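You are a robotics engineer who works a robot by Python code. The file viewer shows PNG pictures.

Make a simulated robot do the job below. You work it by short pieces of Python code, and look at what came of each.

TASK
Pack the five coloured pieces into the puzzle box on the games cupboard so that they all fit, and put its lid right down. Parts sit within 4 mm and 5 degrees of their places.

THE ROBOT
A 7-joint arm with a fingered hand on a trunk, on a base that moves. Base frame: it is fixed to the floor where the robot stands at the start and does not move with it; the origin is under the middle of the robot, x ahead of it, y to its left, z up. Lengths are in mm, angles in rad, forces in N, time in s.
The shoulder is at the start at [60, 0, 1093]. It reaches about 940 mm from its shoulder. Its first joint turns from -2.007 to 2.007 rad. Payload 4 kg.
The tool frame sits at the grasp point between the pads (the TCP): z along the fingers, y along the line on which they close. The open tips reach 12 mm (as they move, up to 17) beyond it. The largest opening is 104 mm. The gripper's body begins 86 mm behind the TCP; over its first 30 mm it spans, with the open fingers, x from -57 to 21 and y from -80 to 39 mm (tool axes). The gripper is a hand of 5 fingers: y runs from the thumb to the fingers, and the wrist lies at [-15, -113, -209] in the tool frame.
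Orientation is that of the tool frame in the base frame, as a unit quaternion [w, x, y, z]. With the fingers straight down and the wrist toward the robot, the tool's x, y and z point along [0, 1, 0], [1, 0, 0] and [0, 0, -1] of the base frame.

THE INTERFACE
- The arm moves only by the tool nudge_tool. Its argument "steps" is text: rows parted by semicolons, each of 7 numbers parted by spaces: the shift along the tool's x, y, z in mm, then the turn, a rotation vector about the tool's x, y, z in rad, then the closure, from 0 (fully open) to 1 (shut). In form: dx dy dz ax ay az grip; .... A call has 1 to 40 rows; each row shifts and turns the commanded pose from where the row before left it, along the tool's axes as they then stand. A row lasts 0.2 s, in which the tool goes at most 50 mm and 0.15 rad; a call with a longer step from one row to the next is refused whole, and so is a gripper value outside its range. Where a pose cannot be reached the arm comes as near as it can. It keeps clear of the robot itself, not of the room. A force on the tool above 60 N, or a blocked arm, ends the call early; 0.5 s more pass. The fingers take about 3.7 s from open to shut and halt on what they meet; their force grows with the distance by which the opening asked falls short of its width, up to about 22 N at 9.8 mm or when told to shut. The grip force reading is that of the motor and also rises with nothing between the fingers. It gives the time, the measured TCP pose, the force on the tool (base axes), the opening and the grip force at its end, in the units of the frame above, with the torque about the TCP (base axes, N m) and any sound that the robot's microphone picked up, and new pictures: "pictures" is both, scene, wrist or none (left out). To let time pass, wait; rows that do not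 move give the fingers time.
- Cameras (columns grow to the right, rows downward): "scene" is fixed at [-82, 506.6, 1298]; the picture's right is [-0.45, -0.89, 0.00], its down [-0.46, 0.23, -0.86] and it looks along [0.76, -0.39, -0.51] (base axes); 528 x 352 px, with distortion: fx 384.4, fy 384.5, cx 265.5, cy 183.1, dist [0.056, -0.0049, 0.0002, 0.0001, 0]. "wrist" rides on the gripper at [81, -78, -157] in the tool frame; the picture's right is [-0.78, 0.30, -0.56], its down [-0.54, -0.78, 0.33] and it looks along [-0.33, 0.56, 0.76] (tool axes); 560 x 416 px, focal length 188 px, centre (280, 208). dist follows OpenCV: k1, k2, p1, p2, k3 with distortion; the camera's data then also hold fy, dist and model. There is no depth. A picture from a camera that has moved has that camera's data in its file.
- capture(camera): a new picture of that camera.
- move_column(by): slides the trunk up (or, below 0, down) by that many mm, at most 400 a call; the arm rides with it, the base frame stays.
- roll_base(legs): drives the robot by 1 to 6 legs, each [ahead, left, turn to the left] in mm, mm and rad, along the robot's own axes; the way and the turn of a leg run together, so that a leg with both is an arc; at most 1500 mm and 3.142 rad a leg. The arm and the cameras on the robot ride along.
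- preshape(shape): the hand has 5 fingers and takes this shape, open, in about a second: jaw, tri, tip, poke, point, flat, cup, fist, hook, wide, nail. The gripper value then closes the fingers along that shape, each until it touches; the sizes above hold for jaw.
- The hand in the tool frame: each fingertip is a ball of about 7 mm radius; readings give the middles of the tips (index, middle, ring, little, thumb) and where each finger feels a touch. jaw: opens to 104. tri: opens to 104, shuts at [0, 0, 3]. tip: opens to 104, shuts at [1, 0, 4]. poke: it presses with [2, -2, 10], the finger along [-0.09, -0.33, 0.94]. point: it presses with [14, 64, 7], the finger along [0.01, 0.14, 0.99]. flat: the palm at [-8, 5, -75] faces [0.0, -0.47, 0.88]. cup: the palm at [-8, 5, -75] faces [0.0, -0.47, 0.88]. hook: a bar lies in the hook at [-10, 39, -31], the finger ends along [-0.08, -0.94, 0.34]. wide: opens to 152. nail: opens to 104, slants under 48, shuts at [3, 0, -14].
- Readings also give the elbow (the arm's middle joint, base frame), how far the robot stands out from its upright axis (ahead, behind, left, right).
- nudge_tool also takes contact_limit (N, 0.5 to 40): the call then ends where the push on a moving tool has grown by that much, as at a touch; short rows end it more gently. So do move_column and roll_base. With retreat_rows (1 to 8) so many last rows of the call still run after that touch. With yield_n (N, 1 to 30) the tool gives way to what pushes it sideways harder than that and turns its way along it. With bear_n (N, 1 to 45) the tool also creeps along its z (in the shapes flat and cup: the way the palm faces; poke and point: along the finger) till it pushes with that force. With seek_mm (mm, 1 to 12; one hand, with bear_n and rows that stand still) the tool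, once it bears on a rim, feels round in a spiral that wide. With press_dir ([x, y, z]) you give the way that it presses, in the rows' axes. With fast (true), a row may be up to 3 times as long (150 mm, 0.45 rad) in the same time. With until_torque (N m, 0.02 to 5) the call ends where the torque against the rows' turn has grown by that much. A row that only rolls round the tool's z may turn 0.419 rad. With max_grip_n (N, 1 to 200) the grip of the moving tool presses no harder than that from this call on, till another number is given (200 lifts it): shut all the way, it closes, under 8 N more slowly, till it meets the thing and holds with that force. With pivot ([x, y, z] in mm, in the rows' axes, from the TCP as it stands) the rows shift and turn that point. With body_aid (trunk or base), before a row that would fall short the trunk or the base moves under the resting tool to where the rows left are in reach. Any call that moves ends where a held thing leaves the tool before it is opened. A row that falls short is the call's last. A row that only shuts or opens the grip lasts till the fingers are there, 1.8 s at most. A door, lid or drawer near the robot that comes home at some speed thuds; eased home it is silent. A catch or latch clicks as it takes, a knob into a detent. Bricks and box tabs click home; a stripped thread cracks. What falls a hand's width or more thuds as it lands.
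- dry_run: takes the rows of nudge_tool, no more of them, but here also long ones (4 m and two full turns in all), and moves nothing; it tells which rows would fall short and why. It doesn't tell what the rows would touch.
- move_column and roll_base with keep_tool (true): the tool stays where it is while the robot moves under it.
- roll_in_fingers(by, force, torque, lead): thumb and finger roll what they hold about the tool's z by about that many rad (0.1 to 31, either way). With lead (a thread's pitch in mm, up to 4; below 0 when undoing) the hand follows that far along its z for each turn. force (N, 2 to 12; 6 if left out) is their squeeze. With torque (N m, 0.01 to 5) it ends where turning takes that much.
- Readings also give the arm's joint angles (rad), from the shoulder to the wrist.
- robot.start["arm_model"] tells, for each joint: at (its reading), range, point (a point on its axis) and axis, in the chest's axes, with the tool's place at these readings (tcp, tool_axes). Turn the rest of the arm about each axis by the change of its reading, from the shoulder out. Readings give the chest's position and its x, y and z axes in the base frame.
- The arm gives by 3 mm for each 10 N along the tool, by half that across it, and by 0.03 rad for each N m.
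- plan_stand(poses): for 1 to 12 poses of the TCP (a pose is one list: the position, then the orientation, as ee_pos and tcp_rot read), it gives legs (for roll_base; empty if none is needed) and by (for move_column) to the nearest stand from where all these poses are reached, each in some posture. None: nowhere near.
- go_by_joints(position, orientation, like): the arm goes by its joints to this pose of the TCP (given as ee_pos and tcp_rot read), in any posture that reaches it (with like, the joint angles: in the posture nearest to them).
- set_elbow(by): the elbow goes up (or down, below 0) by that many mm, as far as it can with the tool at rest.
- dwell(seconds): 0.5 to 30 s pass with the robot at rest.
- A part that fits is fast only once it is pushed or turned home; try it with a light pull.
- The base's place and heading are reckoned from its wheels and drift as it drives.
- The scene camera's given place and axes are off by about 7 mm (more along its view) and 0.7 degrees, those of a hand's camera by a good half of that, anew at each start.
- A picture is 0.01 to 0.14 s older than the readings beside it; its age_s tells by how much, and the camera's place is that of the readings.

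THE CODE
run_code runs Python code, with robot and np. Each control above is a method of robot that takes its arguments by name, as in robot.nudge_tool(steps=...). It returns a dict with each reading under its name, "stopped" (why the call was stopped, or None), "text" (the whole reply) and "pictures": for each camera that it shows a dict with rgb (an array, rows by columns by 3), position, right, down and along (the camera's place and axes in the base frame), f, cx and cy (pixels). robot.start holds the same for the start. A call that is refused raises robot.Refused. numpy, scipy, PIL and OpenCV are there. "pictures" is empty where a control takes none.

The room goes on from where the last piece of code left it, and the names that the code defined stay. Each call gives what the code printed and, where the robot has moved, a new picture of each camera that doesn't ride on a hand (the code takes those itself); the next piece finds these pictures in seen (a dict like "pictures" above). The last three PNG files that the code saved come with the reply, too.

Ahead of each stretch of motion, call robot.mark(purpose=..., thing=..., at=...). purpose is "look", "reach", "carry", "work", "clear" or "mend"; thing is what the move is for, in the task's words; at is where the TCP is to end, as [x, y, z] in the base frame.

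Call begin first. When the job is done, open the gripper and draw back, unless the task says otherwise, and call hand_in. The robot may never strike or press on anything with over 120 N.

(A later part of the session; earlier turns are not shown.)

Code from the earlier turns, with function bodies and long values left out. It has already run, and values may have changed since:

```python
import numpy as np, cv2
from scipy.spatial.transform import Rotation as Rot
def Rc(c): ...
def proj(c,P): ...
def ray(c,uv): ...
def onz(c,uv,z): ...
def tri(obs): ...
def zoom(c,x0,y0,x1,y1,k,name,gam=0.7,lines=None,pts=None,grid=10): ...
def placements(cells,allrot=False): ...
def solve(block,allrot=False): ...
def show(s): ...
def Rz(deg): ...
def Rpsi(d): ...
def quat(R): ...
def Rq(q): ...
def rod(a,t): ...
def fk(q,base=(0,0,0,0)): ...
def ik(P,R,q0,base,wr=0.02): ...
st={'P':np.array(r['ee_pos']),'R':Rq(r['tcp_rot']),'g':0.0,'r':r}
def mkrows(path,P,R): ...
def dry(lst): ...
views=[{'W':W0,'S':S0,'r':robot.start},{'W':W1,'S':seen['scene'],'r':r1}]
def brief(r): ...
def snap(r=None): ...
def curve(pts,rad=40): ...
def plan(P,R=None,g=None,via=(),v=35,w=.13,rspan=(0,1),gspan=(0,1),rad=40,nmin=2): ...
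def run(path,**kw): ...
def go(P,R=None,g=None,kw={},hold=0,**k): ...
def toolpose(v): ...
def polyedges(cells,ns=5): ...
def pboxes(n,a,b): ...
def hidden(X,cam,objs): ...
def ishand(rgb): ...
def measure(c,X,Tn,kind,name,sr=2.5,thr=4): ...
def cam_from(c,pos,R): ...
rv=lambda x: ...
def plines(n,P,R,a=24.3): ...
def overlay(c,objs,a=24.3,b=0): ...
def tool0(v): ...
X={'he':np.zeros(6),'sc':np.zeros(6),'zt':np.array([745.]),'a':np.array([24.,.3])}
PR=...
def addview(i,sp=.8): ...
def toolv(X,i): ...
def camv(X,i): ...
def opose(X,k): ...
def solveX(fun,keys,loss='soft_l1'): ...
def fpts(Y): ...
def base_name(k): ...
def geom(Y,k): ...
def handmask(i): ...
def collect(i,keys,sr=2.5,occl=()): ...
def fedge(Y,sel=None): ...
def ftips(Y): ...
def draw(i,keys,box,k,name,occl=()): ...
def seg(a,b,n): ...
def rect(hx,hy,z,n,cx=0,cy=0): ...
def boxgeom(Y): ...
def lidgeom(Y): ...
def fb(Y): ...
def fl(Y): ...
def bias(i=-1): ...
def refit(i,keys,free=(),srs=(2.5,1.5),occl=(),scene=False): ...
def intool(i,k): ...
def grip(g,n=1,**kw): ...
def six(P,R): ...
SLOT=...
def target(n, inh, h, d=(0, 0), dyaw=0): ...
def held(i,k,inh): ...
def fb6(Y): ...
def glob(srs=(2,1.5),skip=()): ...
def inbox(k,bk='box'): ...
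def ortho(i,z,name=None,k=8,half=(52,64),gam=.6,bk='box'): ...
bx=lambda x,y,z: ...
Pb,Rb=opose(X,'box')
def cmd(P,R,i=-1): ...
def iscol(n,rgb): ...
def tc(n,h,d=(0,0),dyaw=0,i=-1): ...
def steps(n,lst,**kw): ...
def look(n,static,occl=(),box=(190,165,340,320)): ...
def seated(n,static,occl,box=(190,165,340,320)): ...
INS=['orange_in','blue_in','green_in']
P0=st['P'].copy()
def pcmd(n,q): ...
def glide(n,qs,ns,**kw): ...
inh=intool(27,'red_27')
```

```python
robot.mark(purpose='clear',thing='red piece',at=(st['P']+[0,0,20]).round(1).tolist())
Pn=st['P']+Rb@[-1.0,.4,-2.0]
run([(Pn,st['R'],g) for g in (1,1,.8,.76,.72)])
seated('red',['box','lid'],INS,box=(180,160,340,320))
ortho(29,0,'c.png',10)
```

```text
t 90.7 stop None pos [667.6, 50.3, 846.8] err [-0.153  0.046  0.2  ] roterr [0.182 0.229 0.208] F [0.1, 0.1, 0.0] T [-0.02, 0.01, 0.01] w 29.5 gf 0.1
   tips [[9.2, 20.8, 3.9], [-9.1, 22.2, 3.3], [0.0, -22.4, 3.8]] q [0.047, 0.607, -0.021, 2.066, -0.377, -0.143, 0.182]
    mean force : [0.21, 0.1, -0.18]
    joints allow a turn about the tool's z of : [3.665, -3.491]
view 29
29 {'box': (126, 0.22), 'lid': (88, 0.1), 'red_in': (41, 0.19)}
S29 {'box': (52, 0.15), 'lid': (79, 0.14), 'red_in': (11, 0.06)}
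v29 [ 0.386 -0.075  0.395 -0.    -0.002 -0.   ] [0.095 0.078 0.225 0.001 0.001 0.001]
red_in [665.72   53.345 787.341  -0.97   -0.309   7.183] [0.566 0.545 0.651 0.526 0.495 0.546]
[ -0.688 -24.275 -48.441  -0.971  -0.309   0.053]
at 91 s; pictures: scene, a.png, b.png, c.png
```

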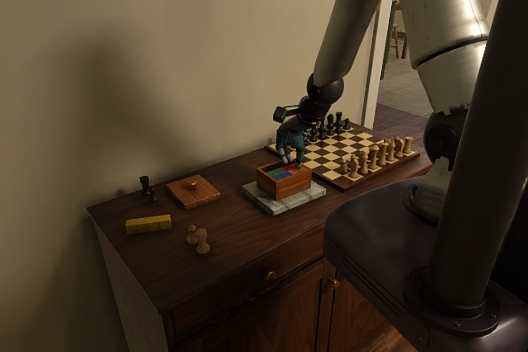

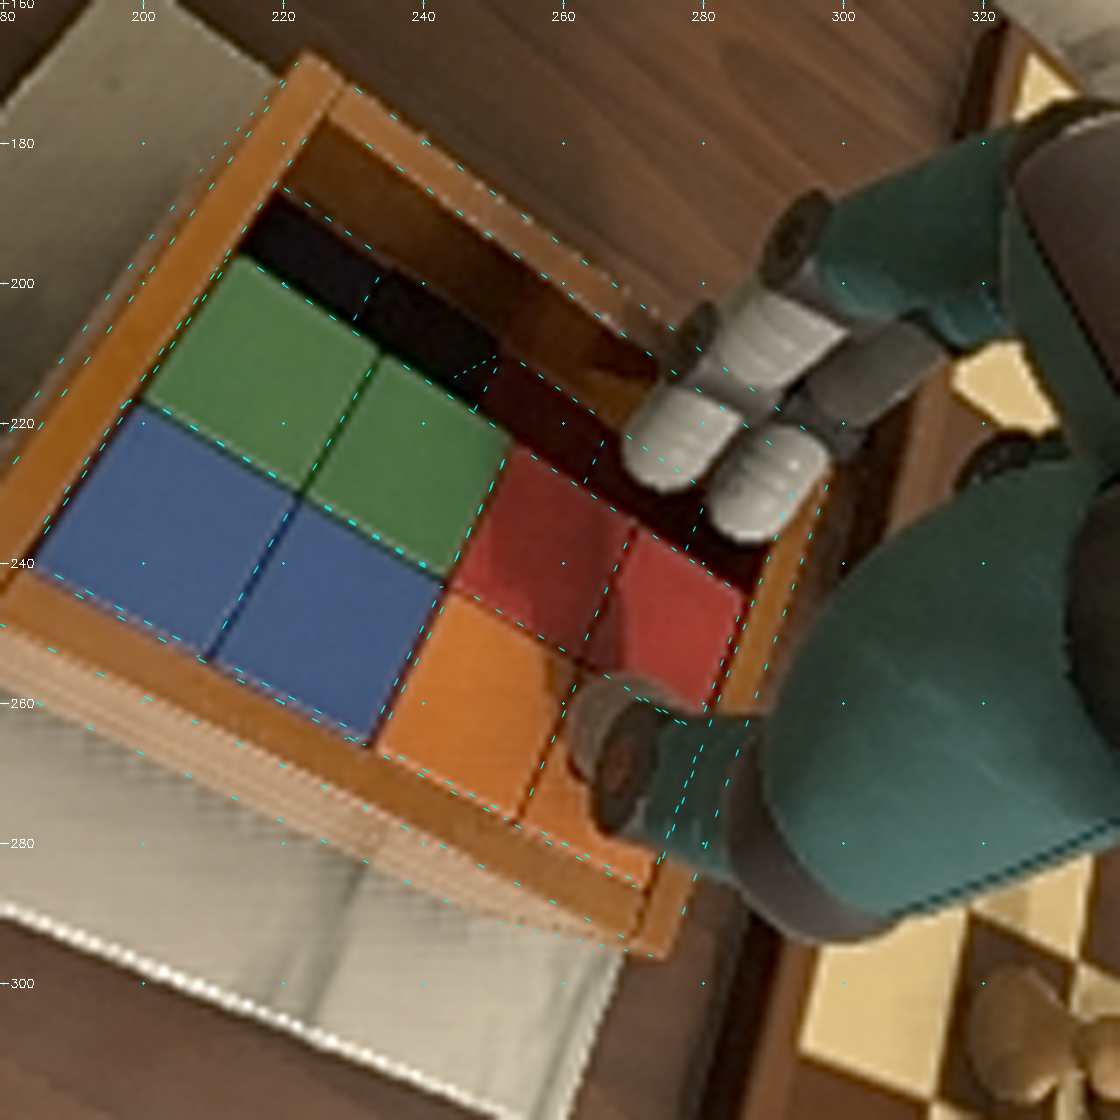

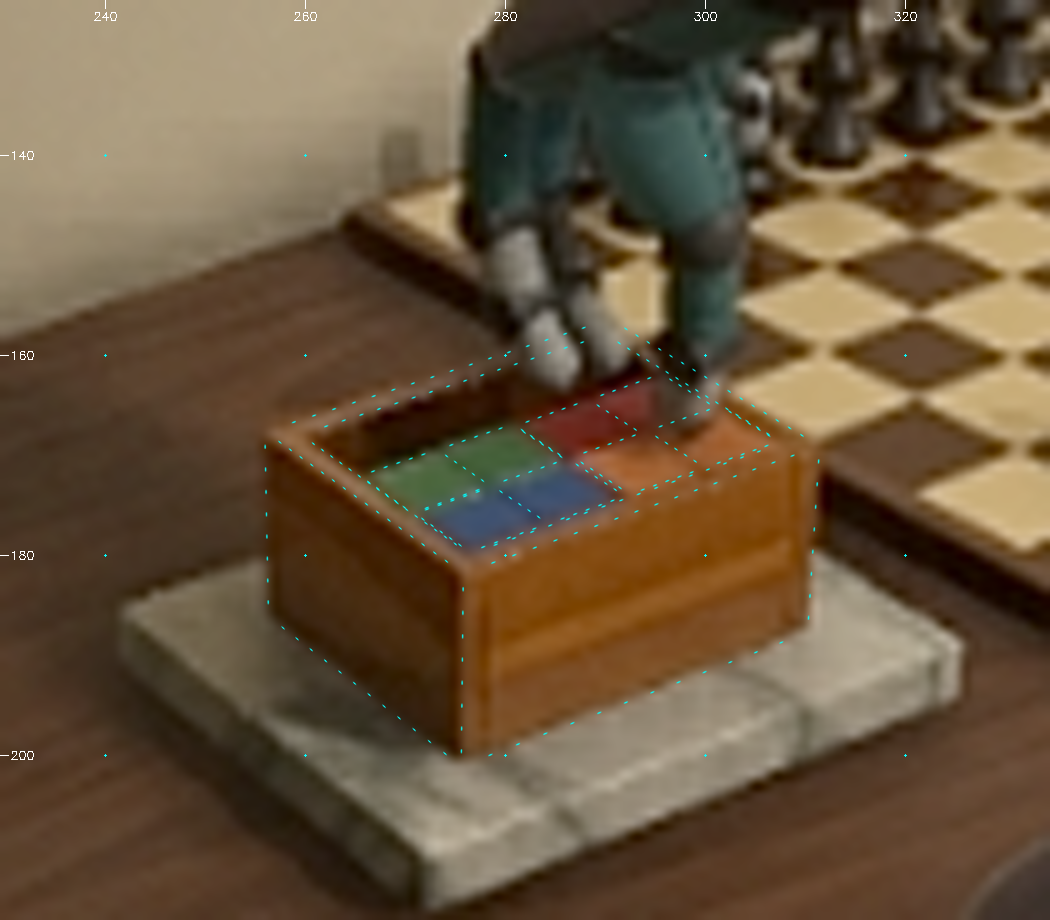

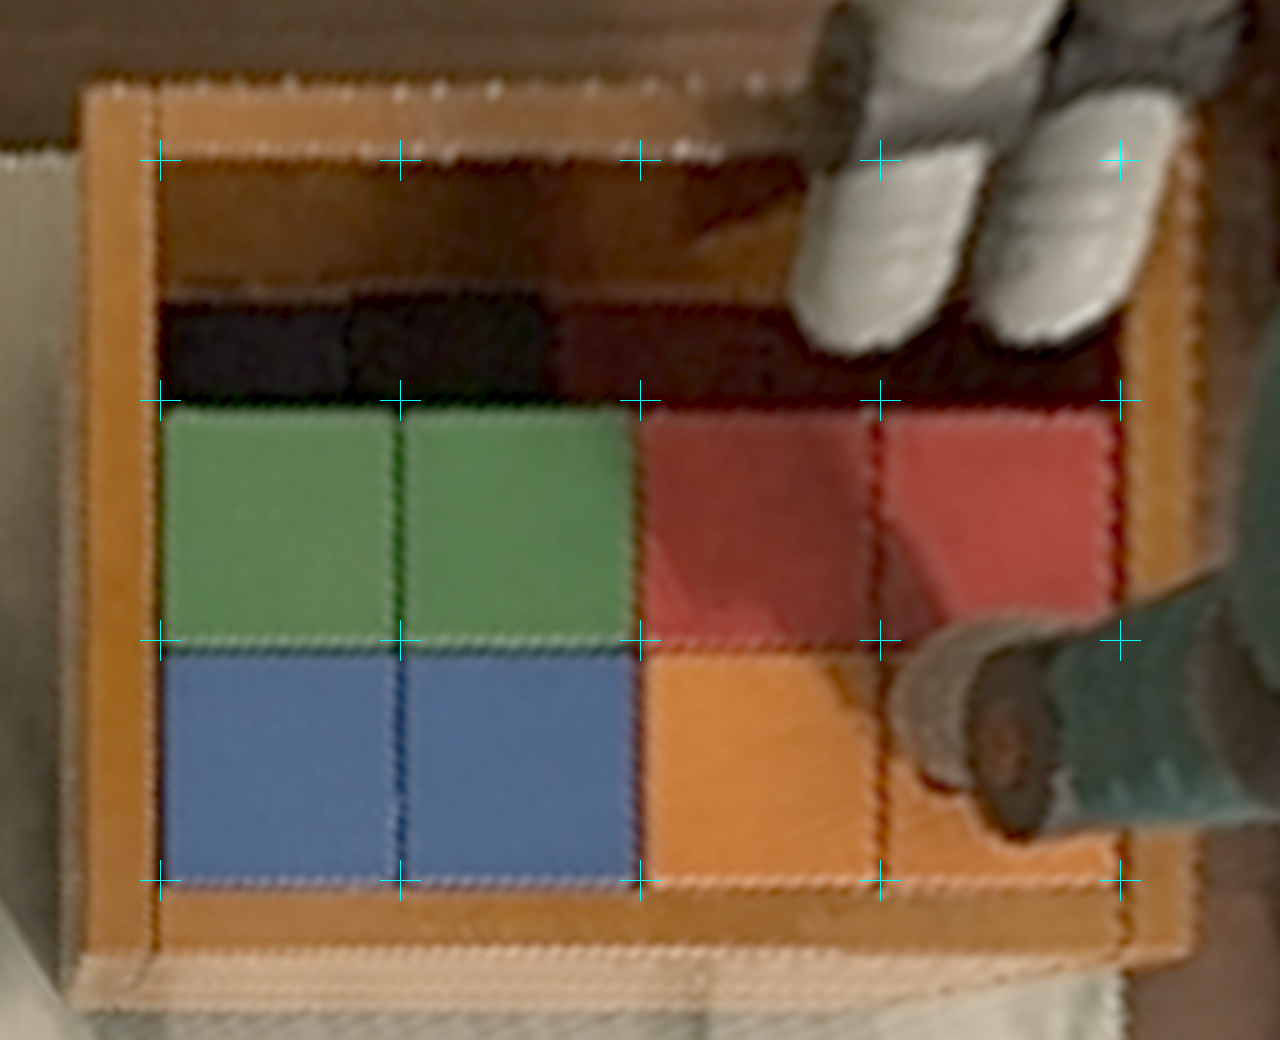

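```python
X['red_in']=six(bx(-.7,-24.1,-48.2),Rb); X['blue_in']=six(bx(-24.6,24.2,-48),Rb@Rz(180)); X['orange_in']=six(bx(-24.6,-24.3,-47.8),Rb@Rz(-90)); INS=['orange_in','blue_in','green_in','red_in']
P,R=opose(X,'yellow'); G=P+R@[1,-3.5,24-6+3.4]; psi=X['yellow'][2]; B=np.array([.5,0,.3])
robot.mark(purpose='reach',thing='yellow piece',at=G.round(1).tolist())
path=plan(G-B+[0,0,24],psi,.64,via=[st['P']+[0,0,24],G-B+[0,0,80]],v=35,w=.12,rspan=(.05,.9),gspan=(.05,.8),rad=35)
d=robot.dry_run(steps=mkrows(path,st['P'],st['R']))['text'];print(d); assert d.startswith('every row')
run(path)
v=snap(); i=len(views)-1; refit(i,['yellow','lid'],srs=(4,2.5,1.5)); print(bias(i),intool(i,'yellow'))
draw(i,['yellow','lid'],(150,100,400,350),5,'a.png')
```

```text
every row is in reach
fingertips at the last pose, as now bent (base frame): [[698.0, 422.0, 804.0], [695.0, 404.0, 804.0], [663.0, 396.0, 866.0], [659.0, 385.0, 871.0], [655.0, 424.0, 805.0]]
t 94.7 stop None pos [676.5, 419.2, 808.2] err [0.255 0.701 2.182] roterr [0.021 0.161 0.338] F [-0.3, 0.1, -0.1] T [-0.03, -0.01, 0.0] w 37.5 gf 0.1
   tips [[8.7, 26.2, 4.7], [-8.9, 25.1, 4.2], [0.0, -26.1, 3.2]] q [-1.333, 1.171, -0.824, 1.489, 0.293, 0.419, 1.028]
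    joints allow a turn about the tool's z of : [1.745, -3.316]
view 30
30 {'yellow': (80, 0.08), 'lid': (11, 0.28)}
v30 [-0.52  -0.17  -0.243 -0.     0.     0.002] [0.16  0.198 0.411 0.002 0.002 0.002]
(array([-0.896,  0.223,  1.928]), array([-0.084,  0.108,  0.526])) (array([ 3.731,  0.508, 47.02 ]), array([[-0.009,  1.   , -0.002],
       [ 1.   ,  0.009, -0.001],
       [-0.001, -0.002, -1.   ]]))
at 95 s; pictures: scene, a.png
```

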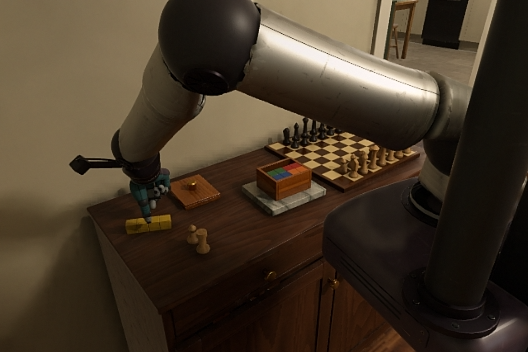

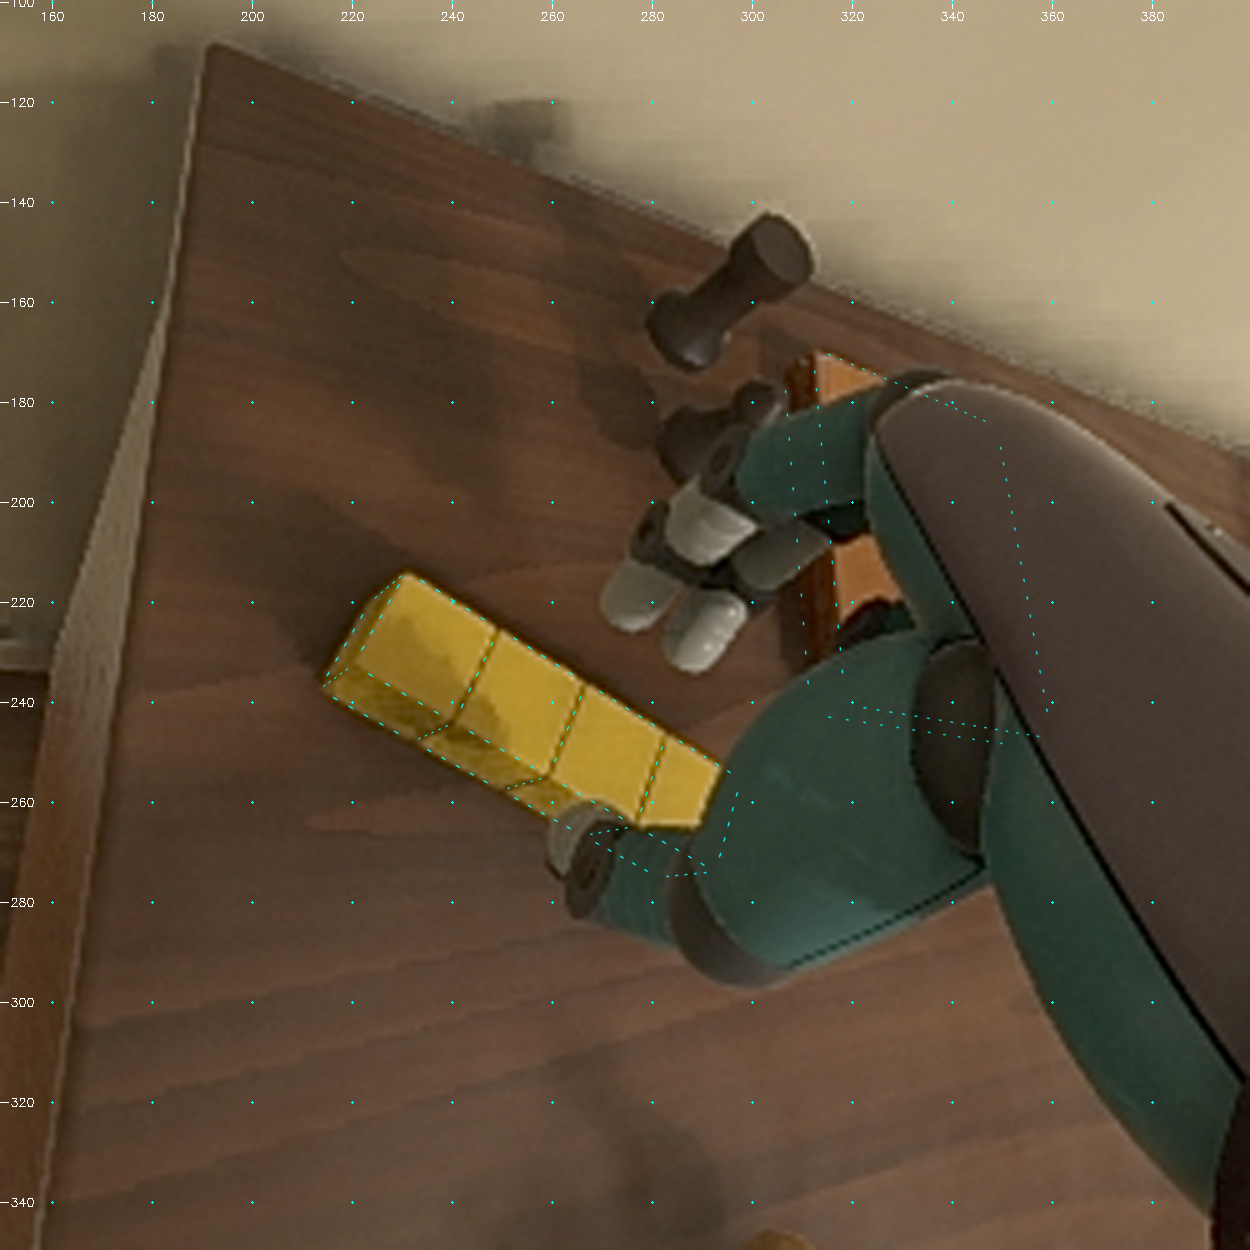

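```python
P,R=opose(X,'yellow'); G=P+R@[1.0,-1.5,24-6.2+3.4]
Pc,Rc_=cmd(G,Rpsi(X['yellow'][2]))
go(Pc,Rc_,.67,v=7)
v=snap(); refit(31,['yellow','lid'],srs=(3,2,1.5)); print(bias(31),intool(31,'yellow'))
inh=intool(31,'yellow')
assert abs(inh[0][1]+1)<1.5 and 19<inh[0][2]<22.3
r=grip(1.0,2,max_grip_n=7)
assert 15<r['grip_width']<26
B=np.array([-.5,-.5,1.7])
P,R=target('yellow',inh,6,(0,0)); print(P)
robot.mark(purpose='carry',thing='yellow piece',at=target('yellow',inh,-9)[0].round(1).tolist())
path=plan(P-B,R,via=[st['P']+[0,0,100],P-B+[0,0,20]],v=32,w=.12,rspan=(.15,.9),rad=45)
d=robot.dry_run(steps=mkrows(path,st['P'],st['R']))['text'];print(d)
assert d.startswith('every row')
run(path,max_grip_n=10)
i,k=look('yellow',['box','lid'],INS,box=(190,180,340,330))
```

```text
t 96.1 stop None pos [679.4, 420.8, 783.7] err [1.243 0.591 3.51 ] roterr [0.329 0.134 0.061] F [-0.6, 0.1, 0.1] T [-0.01, -0.01, 0.0] w 34.3 gf 0.1
   tips [[7.8, 24.4, 4.6], [-8.4, 24.3, 4.0], [0.2, -24.5, 3.1]] q [-1.319, 1.232, -0.812, 1.456, 0.311, 0.405, 1.063]
    joints allow a turn about the tool's z of : [1.571, -3.142]
view 31
31 {'yellow': (58, 0.09), 'lid': (19, 0.18)}
v31 [-0.72   0.366 -0.403 -0.001 -0.     0.002] [0.178 0.225 0.413 0.002 0.002 0.002]
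(array([0.288, 0.469, 2.795]), array([0.24 , 0.155, 0.095])) (array([ 0.825, -2.037, 22.076]), array([[ 0.008,  1.   ,  0.005],
       [ 1.   , -0.008, -0.002],
       [-0.002,  0.005, -1.   ]]))
t 97.9 stop None pos [679.3, 420.6, 783.4] err [1.143 0.391 3.21 ] roterr [ 0.329  0.134 -0.03 ] F [0.4, 0.4, 0.1] T [0.03, 0.04, 0.0] w 19.5 gf 6.8
   tips [[8.3, 16.1, 4.1], [-9.1, 16.1, 3.9], [-0.4, -18.2, 3.5]] q [-1.319, 1.234, -0.812, 1.456, 0.311, 0.403, 1.063]
    mean force : [0.0, -0.09, 0.1]
    touch : [[8.0, 10.5, 4.1], [-8.8, 10.8, 3.9], None, None, [0.3, -11.6, 2.7]]
    joints allow a turn about the tool's z of : [1.571, -3.142]
[689.386  79.804 863.849]
every row is in reach
fingertips at the last pose, as now bent (base frame): [[705.0, 90.0, 859.0], [707.0, 73.0, 859.0], [687.0, 54.0, 926.0], [687.0, 43.0, 931.0], [672.0, 78.0, 860.0]]
t 102.5 stop None pos [690.7, 81.1, 863.8] err [0.814 0.796 1.651] roterr [-0.055  0.092 -0.052] F [0.0, 0.6, -0.2] T [0.03, 0.02, 0.01] w 18.6 gf 9.4
   tips [[8.3, 16.1, 4.1], [-9.1, 16.1, 3.9], [-0.4, -18.2, 3.5]] q [0.129, 0.607, 0.115, 2.028, -0.307, -0.145, 0.148]
    touch : [[8.2, 11.0, 3.8], [-9.4, 10.7, 4.8], None, None, [1.2, -12.9, 3.9]]
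    joints allow a turn about the tool's z of : [3.665, -3.491]
view 32
32 {'box': (79, 0.22), 'lid': (88, 0.09)}
v32 [ 0.085 -1.316 -0.655 -0.003 -0.002 -0.   ] [0.113 0.11  0.307 0.001 0.001 0.001]
pred [25.366 -0.347  5.2    0.045  0.047  0.021]
32 {'box': (79, 0.21), 'lid': (87, 0.09), 'yellow_32': (55, 0.12)}
S32 {'box': (53, 0.16), 'lid': (79, 0.13), 'yellow_32': (85, 0.22)}
v32 [ 0.089 -1.332 -0.751 -0.002 -0.002 -0.   ] [0.111 0.102 0.273 0.001 0.001 0.001]
yellow_32 [690.044  81.033 841.174   0.939   0.861   7.332] [0.296 0.254 0.301 0.431 0.511 0.369]
fit [26.886  0.181  5.392  0.938  0.862  0.201] 
 (array([ 1.378, -0.53 , 21.788]), array([[ 0.011,  1.   , -0.01 ],
       [ 1.   , -0.01 ,  0.012],
       [ 0.012, -0.01 , -1.   ]])) (array([ 0.924, -0.705,  0.802]), array([0.053, 0.04 , 0.023]))
at 102 s; pictures: scene, a.png, b.png
```

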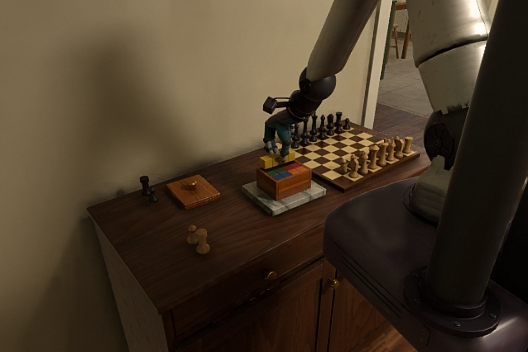

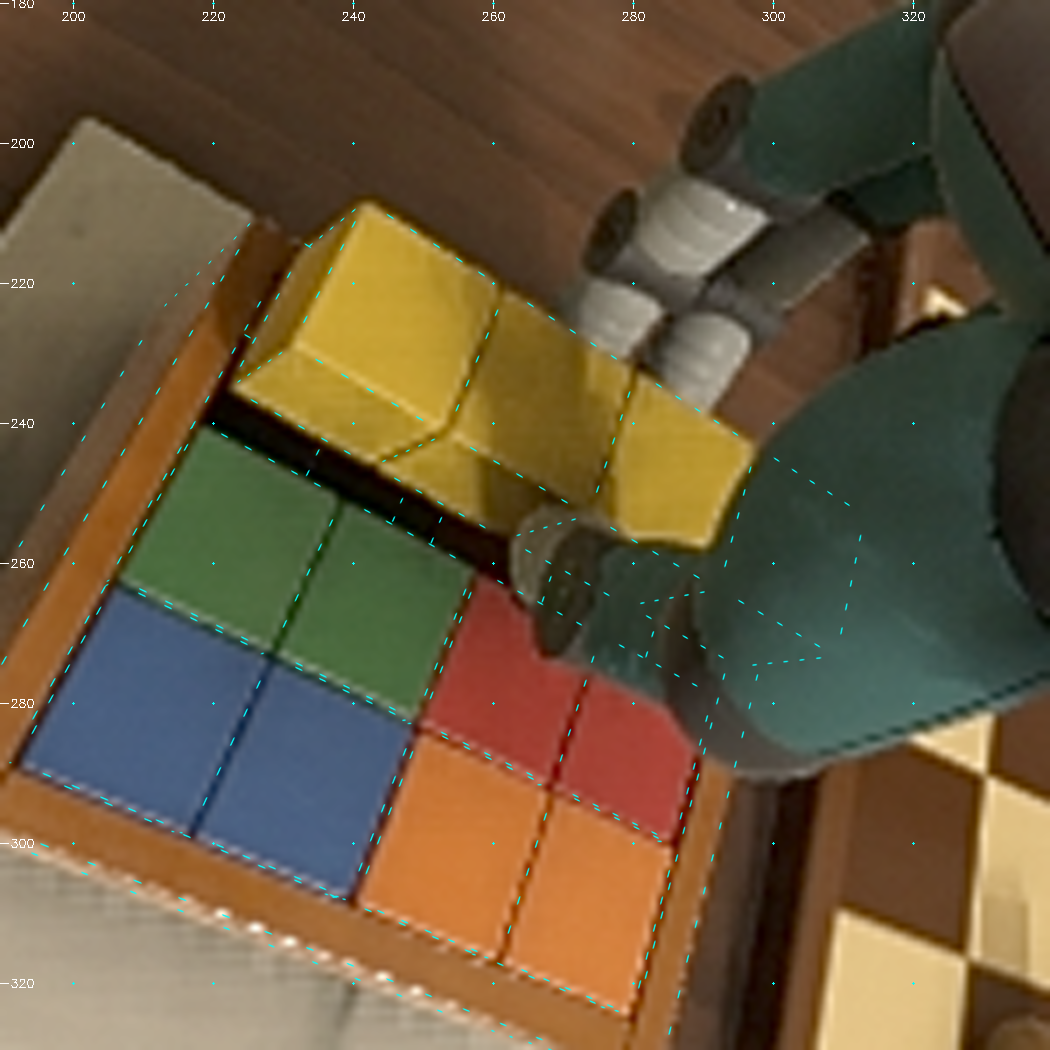

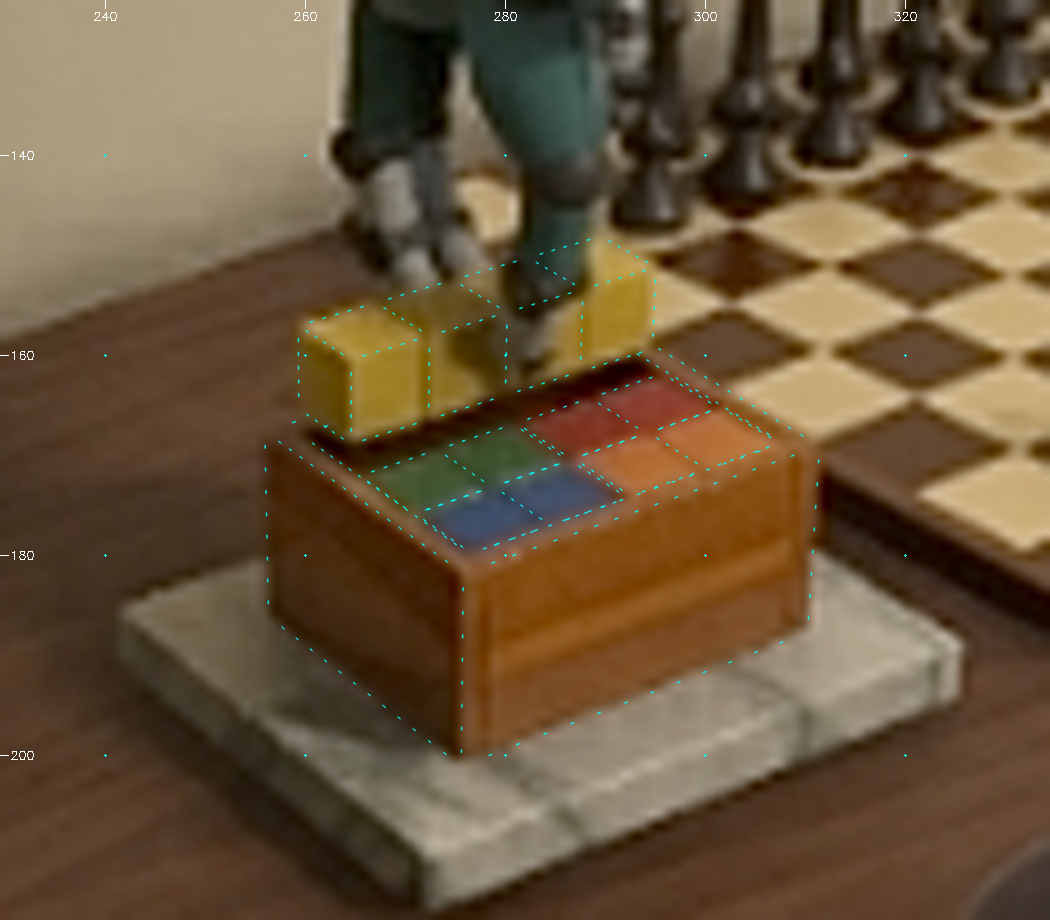

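```python
for k_ in INS: PR[k_]=(X[k_].copy(),np.array([1,1,.4,.05,.05,.7]))
sel={21:['box','yellow']+INS[:3],24:['box','lid']+INS[:3],26:['box','lid']+INS[:3],29:['box','lid']+INS,32:['box','lid']+INS}
oc={21:[],24:['red_24'],26:['red_26'],29:[],32:['yellow_32']}
for sr in (2,1.5):
    for j,ks in sel.items(): collect(j,ks,sr,oc[j])
    res,sd=solveX(lambda Y:fedge(Y,lambda j,k:j in sel and k in sel[j]),INS+['v%d'%j for j in sel])
for k_ in INS: print(k_,inbox(k_))
refit(32,['box','lid','yellow_32']+INS,free=['yellow_32'],scene=True,srs=(1.5,)); print(inbox('yellow_32'),bias(32))
inh=intool(32,'yellow_32')
r=glide('yellow',[inbox('yellow_32'),[23.7,0,3.2,0,0,0],[23.7,0,2.2,0,0,0]],[3,1],contact_limit=3)
i,k=look('yellow',['box','lid']+INS,box=(190,180,340,330))
ortho(i,0,'c.png',10)
```

```text
orange_in [-24.894 -24.655 -48.495   0.013  -0.006  -0.034]
blue_in [-24.66   23.598 -47.44   -0.003  -0.007  -0.197]
green_in [ -0.597  24.066 -48.44    0.002  -0.003   0.039]
red_in [ -1.548 -23.865 -47.928   0.001  -0.01   -0.007]
32 {'box': (79, 0.25), 'lid': (87, 0.09), 'yellow_32': (55, 0.11), 'orange_in': (34, 0.23), 'blue_in': (36, 0.29), 'green_in': (37, 0.17), 'red_in': (19, 0.43)}
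S32 {'box': (53, 0.16), 'lid': (79, 0.13), 'yellow_32': (85, 0.23), 'orange_in': (24, 0.17), 'blue_in': (28, 0.42), 'green_in': (20, 0.16), 'red_in': (30, 0.19)}
v32 [ 0.252 -1.301 -0.828 -0.002 -0.002  0.   ] [0.075 0.09  0.206 0.001 0.001 0.001]
yellow_32 [690.157  81.087 841.139   0.981   0.909   7.362] [0.279 0.248 0.299 0.43  0.51  0.367]
[27.004  0.221  5.357  0.98   0.909  0.232] (array([ 1.086, -0.674,  0.724]), array([0.046, 0.037, 0.052]))
t 103.7 stop None pos [686.9, 79.7, 860.7] err [ 0.66  -0.298  1.677] roterr [ 0.306 -0.129  0.259] F [0.1, -0.3, -0.2] T [0.0, -0.01, -0.05] w 18.6 gf 10.7
   tips [[8.3, 16.1, 4.1], [-9.1, 16.1, 3.9], [-0.4, -18.2, 3.5]] q [0.077, 0.607, 0.059, 2.054, -0.283, -0.201, 0.138]
    touch : [[8.2, 11.0, 4.1], [-9.2, 10.3, 3.6], None, None, [0.0, -12.1, 2.7]]
    joints allow a turn about the tool's z of : [3.665, -3.665]
view 33
33 {'box': (96, 0.27), 'lid': (86, 0.1), 'orange_in': (34, 0.15), 'blue_in': (37, 0.32), 'green_in': (36, 0.17), 'red_in': (15, 0.47)}
v33 [ 1.052 -0.023  0.66  -0.002 -0.001  0.001] [0.073 0.094 0.214 0.001 0.001 0.001]
pred [24.16   0.346  2.516  0.153 -0.264  0.177]
33 {'box': (95, 0.28), 'lid': (86, 0.09), 'orange_in': (34, 0.14), 'blue_in': (37, 0.33), 'green_in': (36, 0.16), 'red_in': (15, 0.49), 'yellow_33': (55, 0.1)}
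S33 {'box': (52, 0.15), 'lid': (78, 0.13), 'orange_in': (24, 0.15), 'blue_in': (28, 0.36), 'green_in': (21, 0.26), 'red_in': (31, 0.27), 'yellow_33': (82, 0.16)}
v33 [ 1.044 -0.037  0.736 -0.002 -0.001  0.001] [0.072 0.09  0.203 0.001 0.001 0.001]
yellow_33 [687.167  81.021 838.768   0.204  -0.147   7.478] [0.28  0.254 0.305 0.44  0.505 0.353]
fit [24.03   0.526  2.986  0.203 -0.147  0.347] 
 (array([ 1.602, -0.69 , 21.348]), array([[ 0.014,  1.   , -0.012],
       [ 1.   , -0.013,  0.015],
       [ 0.015, -0.012, -1.   ]])) (array([ 1.402, -0.357,  1.114]), array([ 0.222, -0.205,  0.232]))
at 104 s; pictures: scene, a.png, b.png, c.png
```

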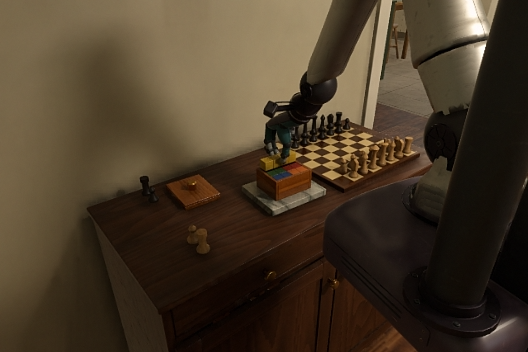

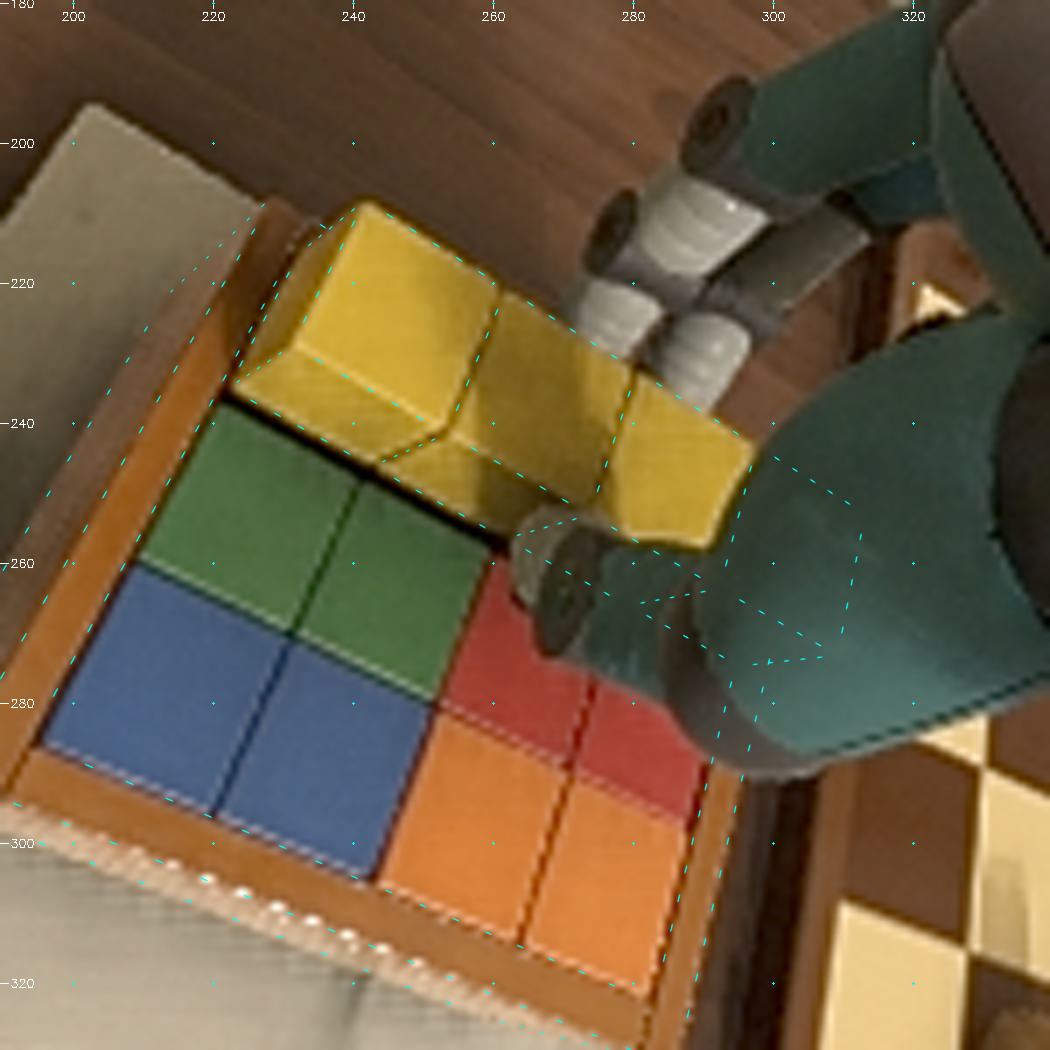

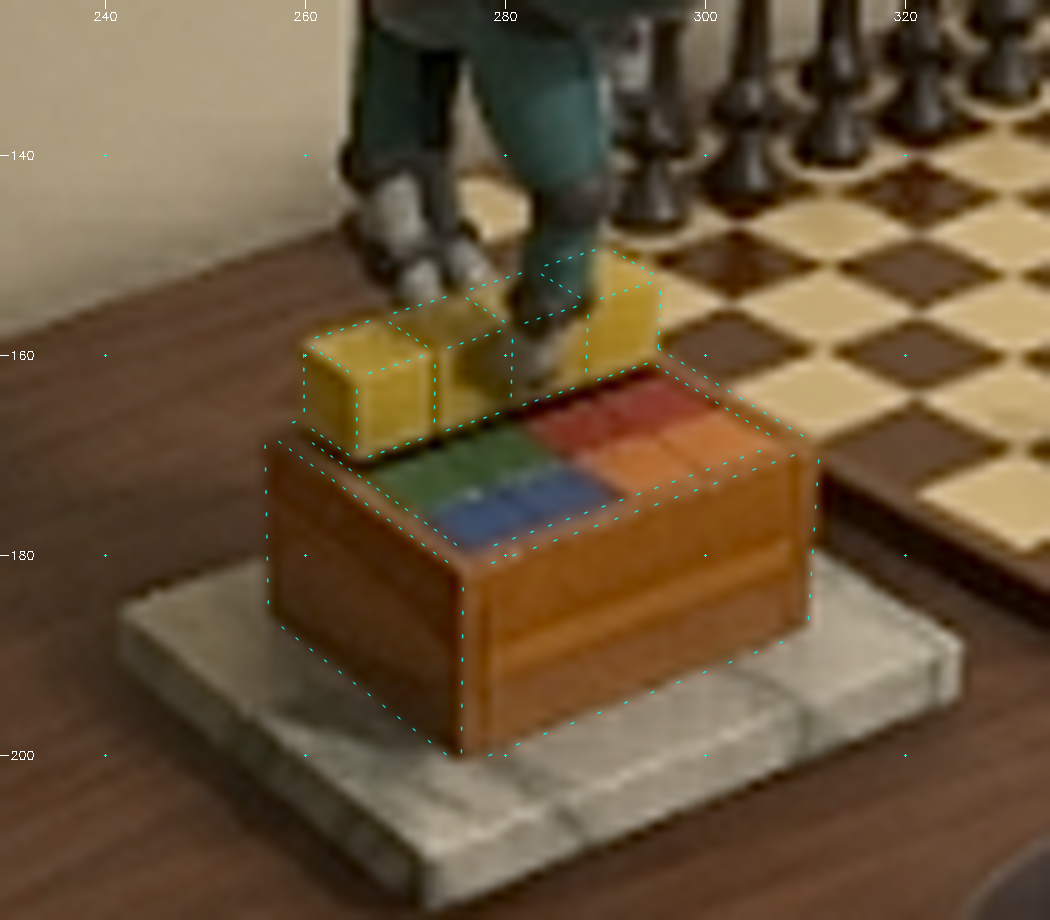

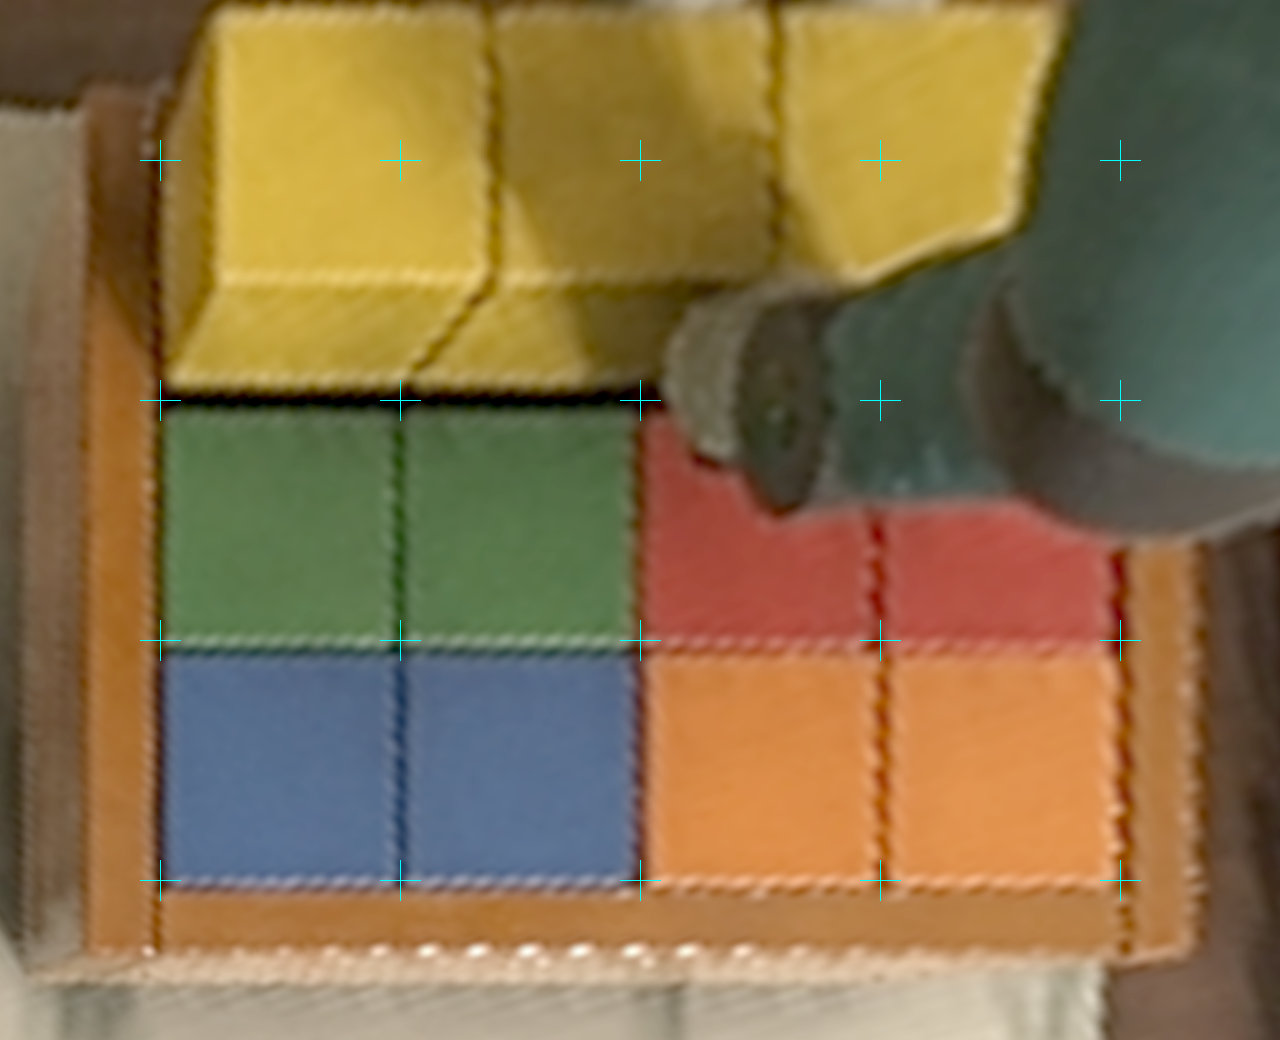

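```python
inh=intool(33,'yellow_33')
r=glide('yellow',[inbox('yellow_33'),[23.7,-.1,1.8,0,0,.1],[23.7,-.1,-3,0,0,.1],[23.7,-.1,-8.7,0,0,.1]],[2,6,5],contact_limit=3)
i,k=look('yellow',['box','lid']+INS,box=(190,180,340,330))
```

```text
t 106.7 stop None pos [687.1, 78.1, 849.4] err [ 1.071 -1.316  2.059] roterr [-0.053 -0.037  0.501] F [-0.5, -1.2, -0.9] T [0.03, -0.02, -0.01] w 17.1 gf 9.8
   tips [[8.3, 16.1, 4.1], [-7.8, 16.1, 4.4], [-0.4, -18.2, 3.5]] q [0.051, 0.635, 0.031, 2.051, -0.267, -0.222, 0.131]
    touch : [[7.7, 11.4, 3.8], [-7.6, 10.9, 4.6], None, None, [0.2, -12.7, 3.8]]
    joints allow a turn about the tool's z of : [3.665, -3.665]
view 34
34 {'box': (104, 0.19), 'lid': (87, 0.1), 'orange_in': (30, 0.23), 'blue_in': (37, 0.32), 'green_in': (25, 0.28), 'red_in': (8, 0.5)}
v34 [ 0.6    1.015 -0.202 -0.001 -0.001  0.001] [0.068 0.081 0.201 0.001 0.001 0.001]
pred [23.187 -0.304 -7.863 -0.268  0.143  0.325]
34 {'box': (104, 0.2), 'lid': (87, 0.1), 'orange_in': (30, 0.22), 'blue_in': (36, 0.32), 'green_in': (35, 0.19), 'red_in': (8, 0.48), 'yellow_34': (40, 0.1)}
S34 {'box': (52, 0.15), 'lid': (78, 0.13), 'orange_in': (24, 0.16), 'blue_in': (28, 0.37), 'green_in': (19, 0.14), 'red_in': (29, 0.24), 'yellow_34': (49, 0.2)}
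v34 [ 0.615  1.013 -0.254 -0.    -0.001  0.001] [0.066 0.078 0.189 0.001 0.001 0.001]
yellow_34 [687.052  79.967 826.608  -1.005  -2.238   6.991] [0.493 0.3   0.37  0.504 0.83  0.416]
fit [23.785 -0.506 -9.174 -1.006 -2.238 -0.14 ] 
 (array([ 1.427, -0.121, 22.617]), array([[ 0.005,  1.   ,  0.001],
       [ 1.   , -0.005, -0.026],
       [-0.026,  0.001, -1.   ]])) (array([ 0.978, -0.517,  1.904]), array([-0.055, -0.096,  0.457]))
at 107 s; pictures: scene, a.png, b.png
```

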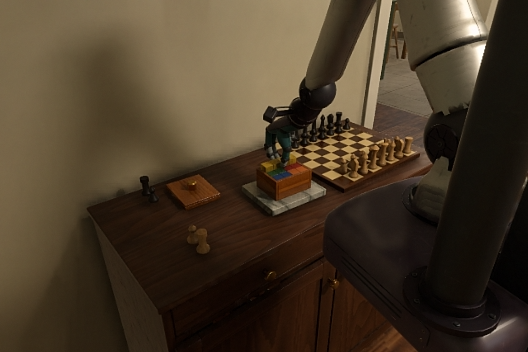

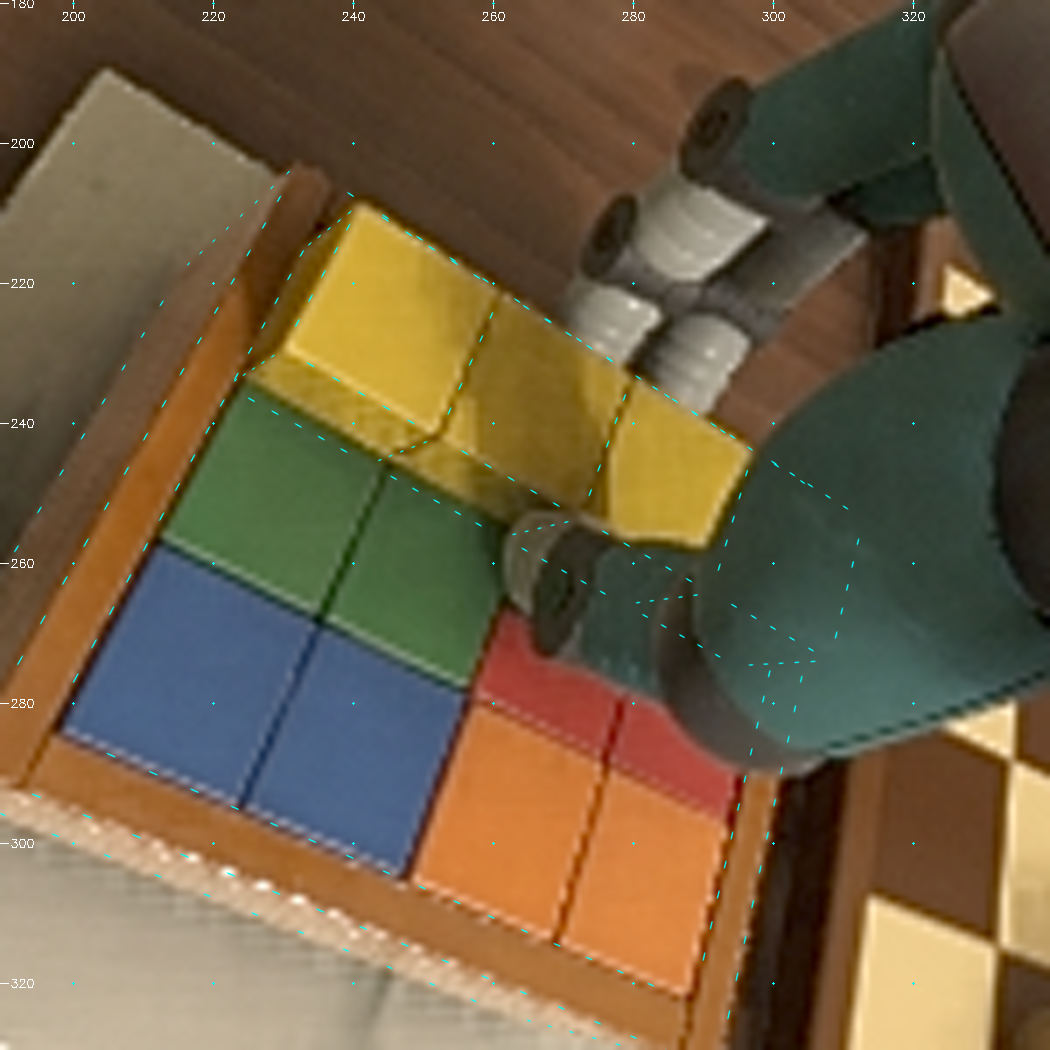

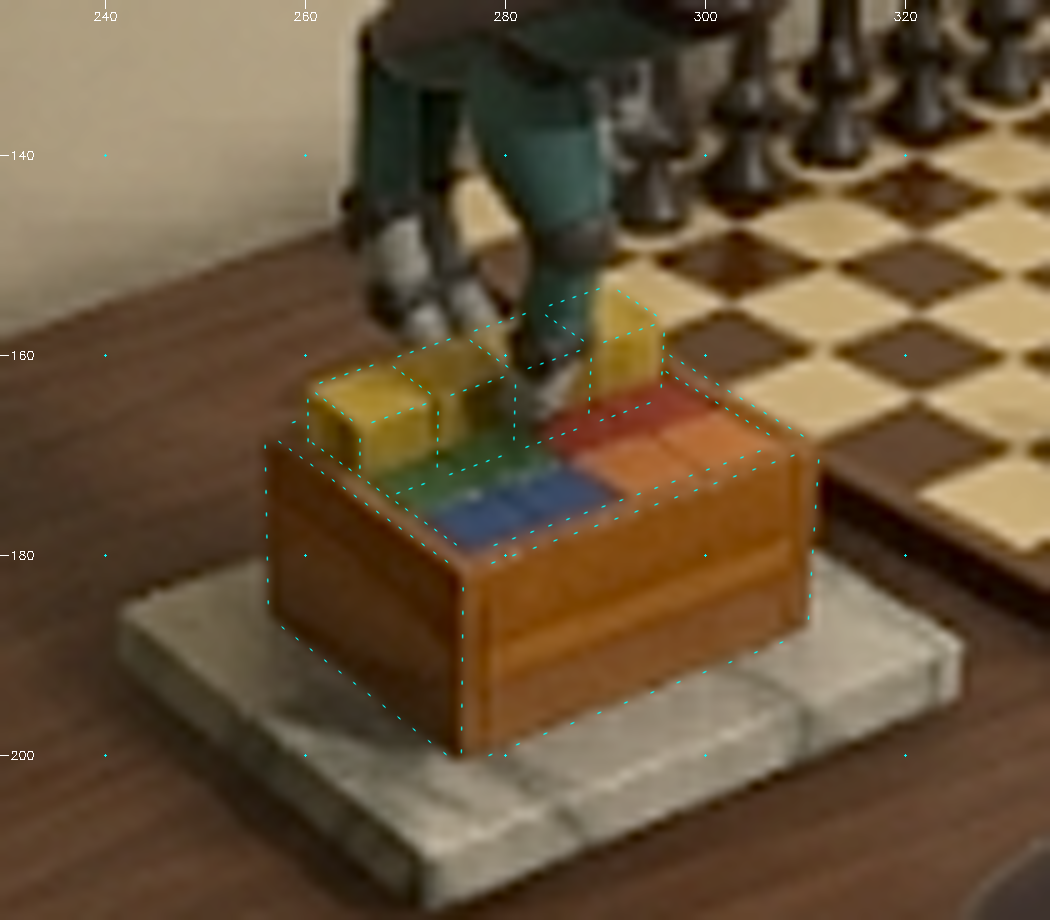

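```python
robot.mark(purpose='clear',thing='yellow piece',at=(st['P']+[0,0,20]).round(1).tolist())
Pn=st['P']+Rb@[.3,0,-.8]
run([(Pn,st['R'],g) for g in (.8,.76,.72)])
seated('yellow',['box','lid']+INS,[],box=(190,180,340,330))
ortho(35,0,'c.png',10)
```

```text
t 108.3 stop None pos [687.4, 78.0, 848.9] err [ 1.073 -1.453  2.359] roterr [-0.062  0.125  0.5  ] F [0.2, -0.5, 0.4] T [0.01, 0.08, 0.0] w 29.4 gf 0.1
   tips [[9.1, 20.1, 4.8], [-7.6, 21.9, 4.2], [0.2, -23.3, 2.7]] q [0.051, 0.637, 0.033, 2.049, -0.267, -0.22, 0.131]
    mean force : [0.69, 0.16, 1.26]
    touch : [None, None, None, None, [4.1, -27.2, 12.5]]
    joints allow a turn about the tool's z of : [3.665, -3.665]
view 35
35 {'box': (119, 0.24), 'lid': (88, 0.09), 'orange_in': (30, 0.22), 'blue_in': (36, 0.25), 'green_in': (34, 0.29), 'red_in': (5, 0.55), 'yellow_in': (47, 0.09)}
S35 {'box': (51, 0.15), 'lid': (78, 0.13), 'orange_in': (22, 0.14), 'blue_in': (28, 0.34), 'green_in': (22, 0.17), 'red_in': (28, 0.27), 'yellow_in': (38, 0.18)}
v35 [ 0.799  1.126 -0.365 -0.001 -0.     0.001] [0.068 0.076 0.179 0.001 0.001 0.001]
yellow_in [686.653  79.946 810.89   -0.251  -0.275   7.344] [0.385 0.285 0.379 0.475 0.704 0.385]
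[ 23.385  -0.477 -24.892  -0.252  -0.274   0.213]
at 108 s; pictures: scene, a.png, b.png, c.png
```

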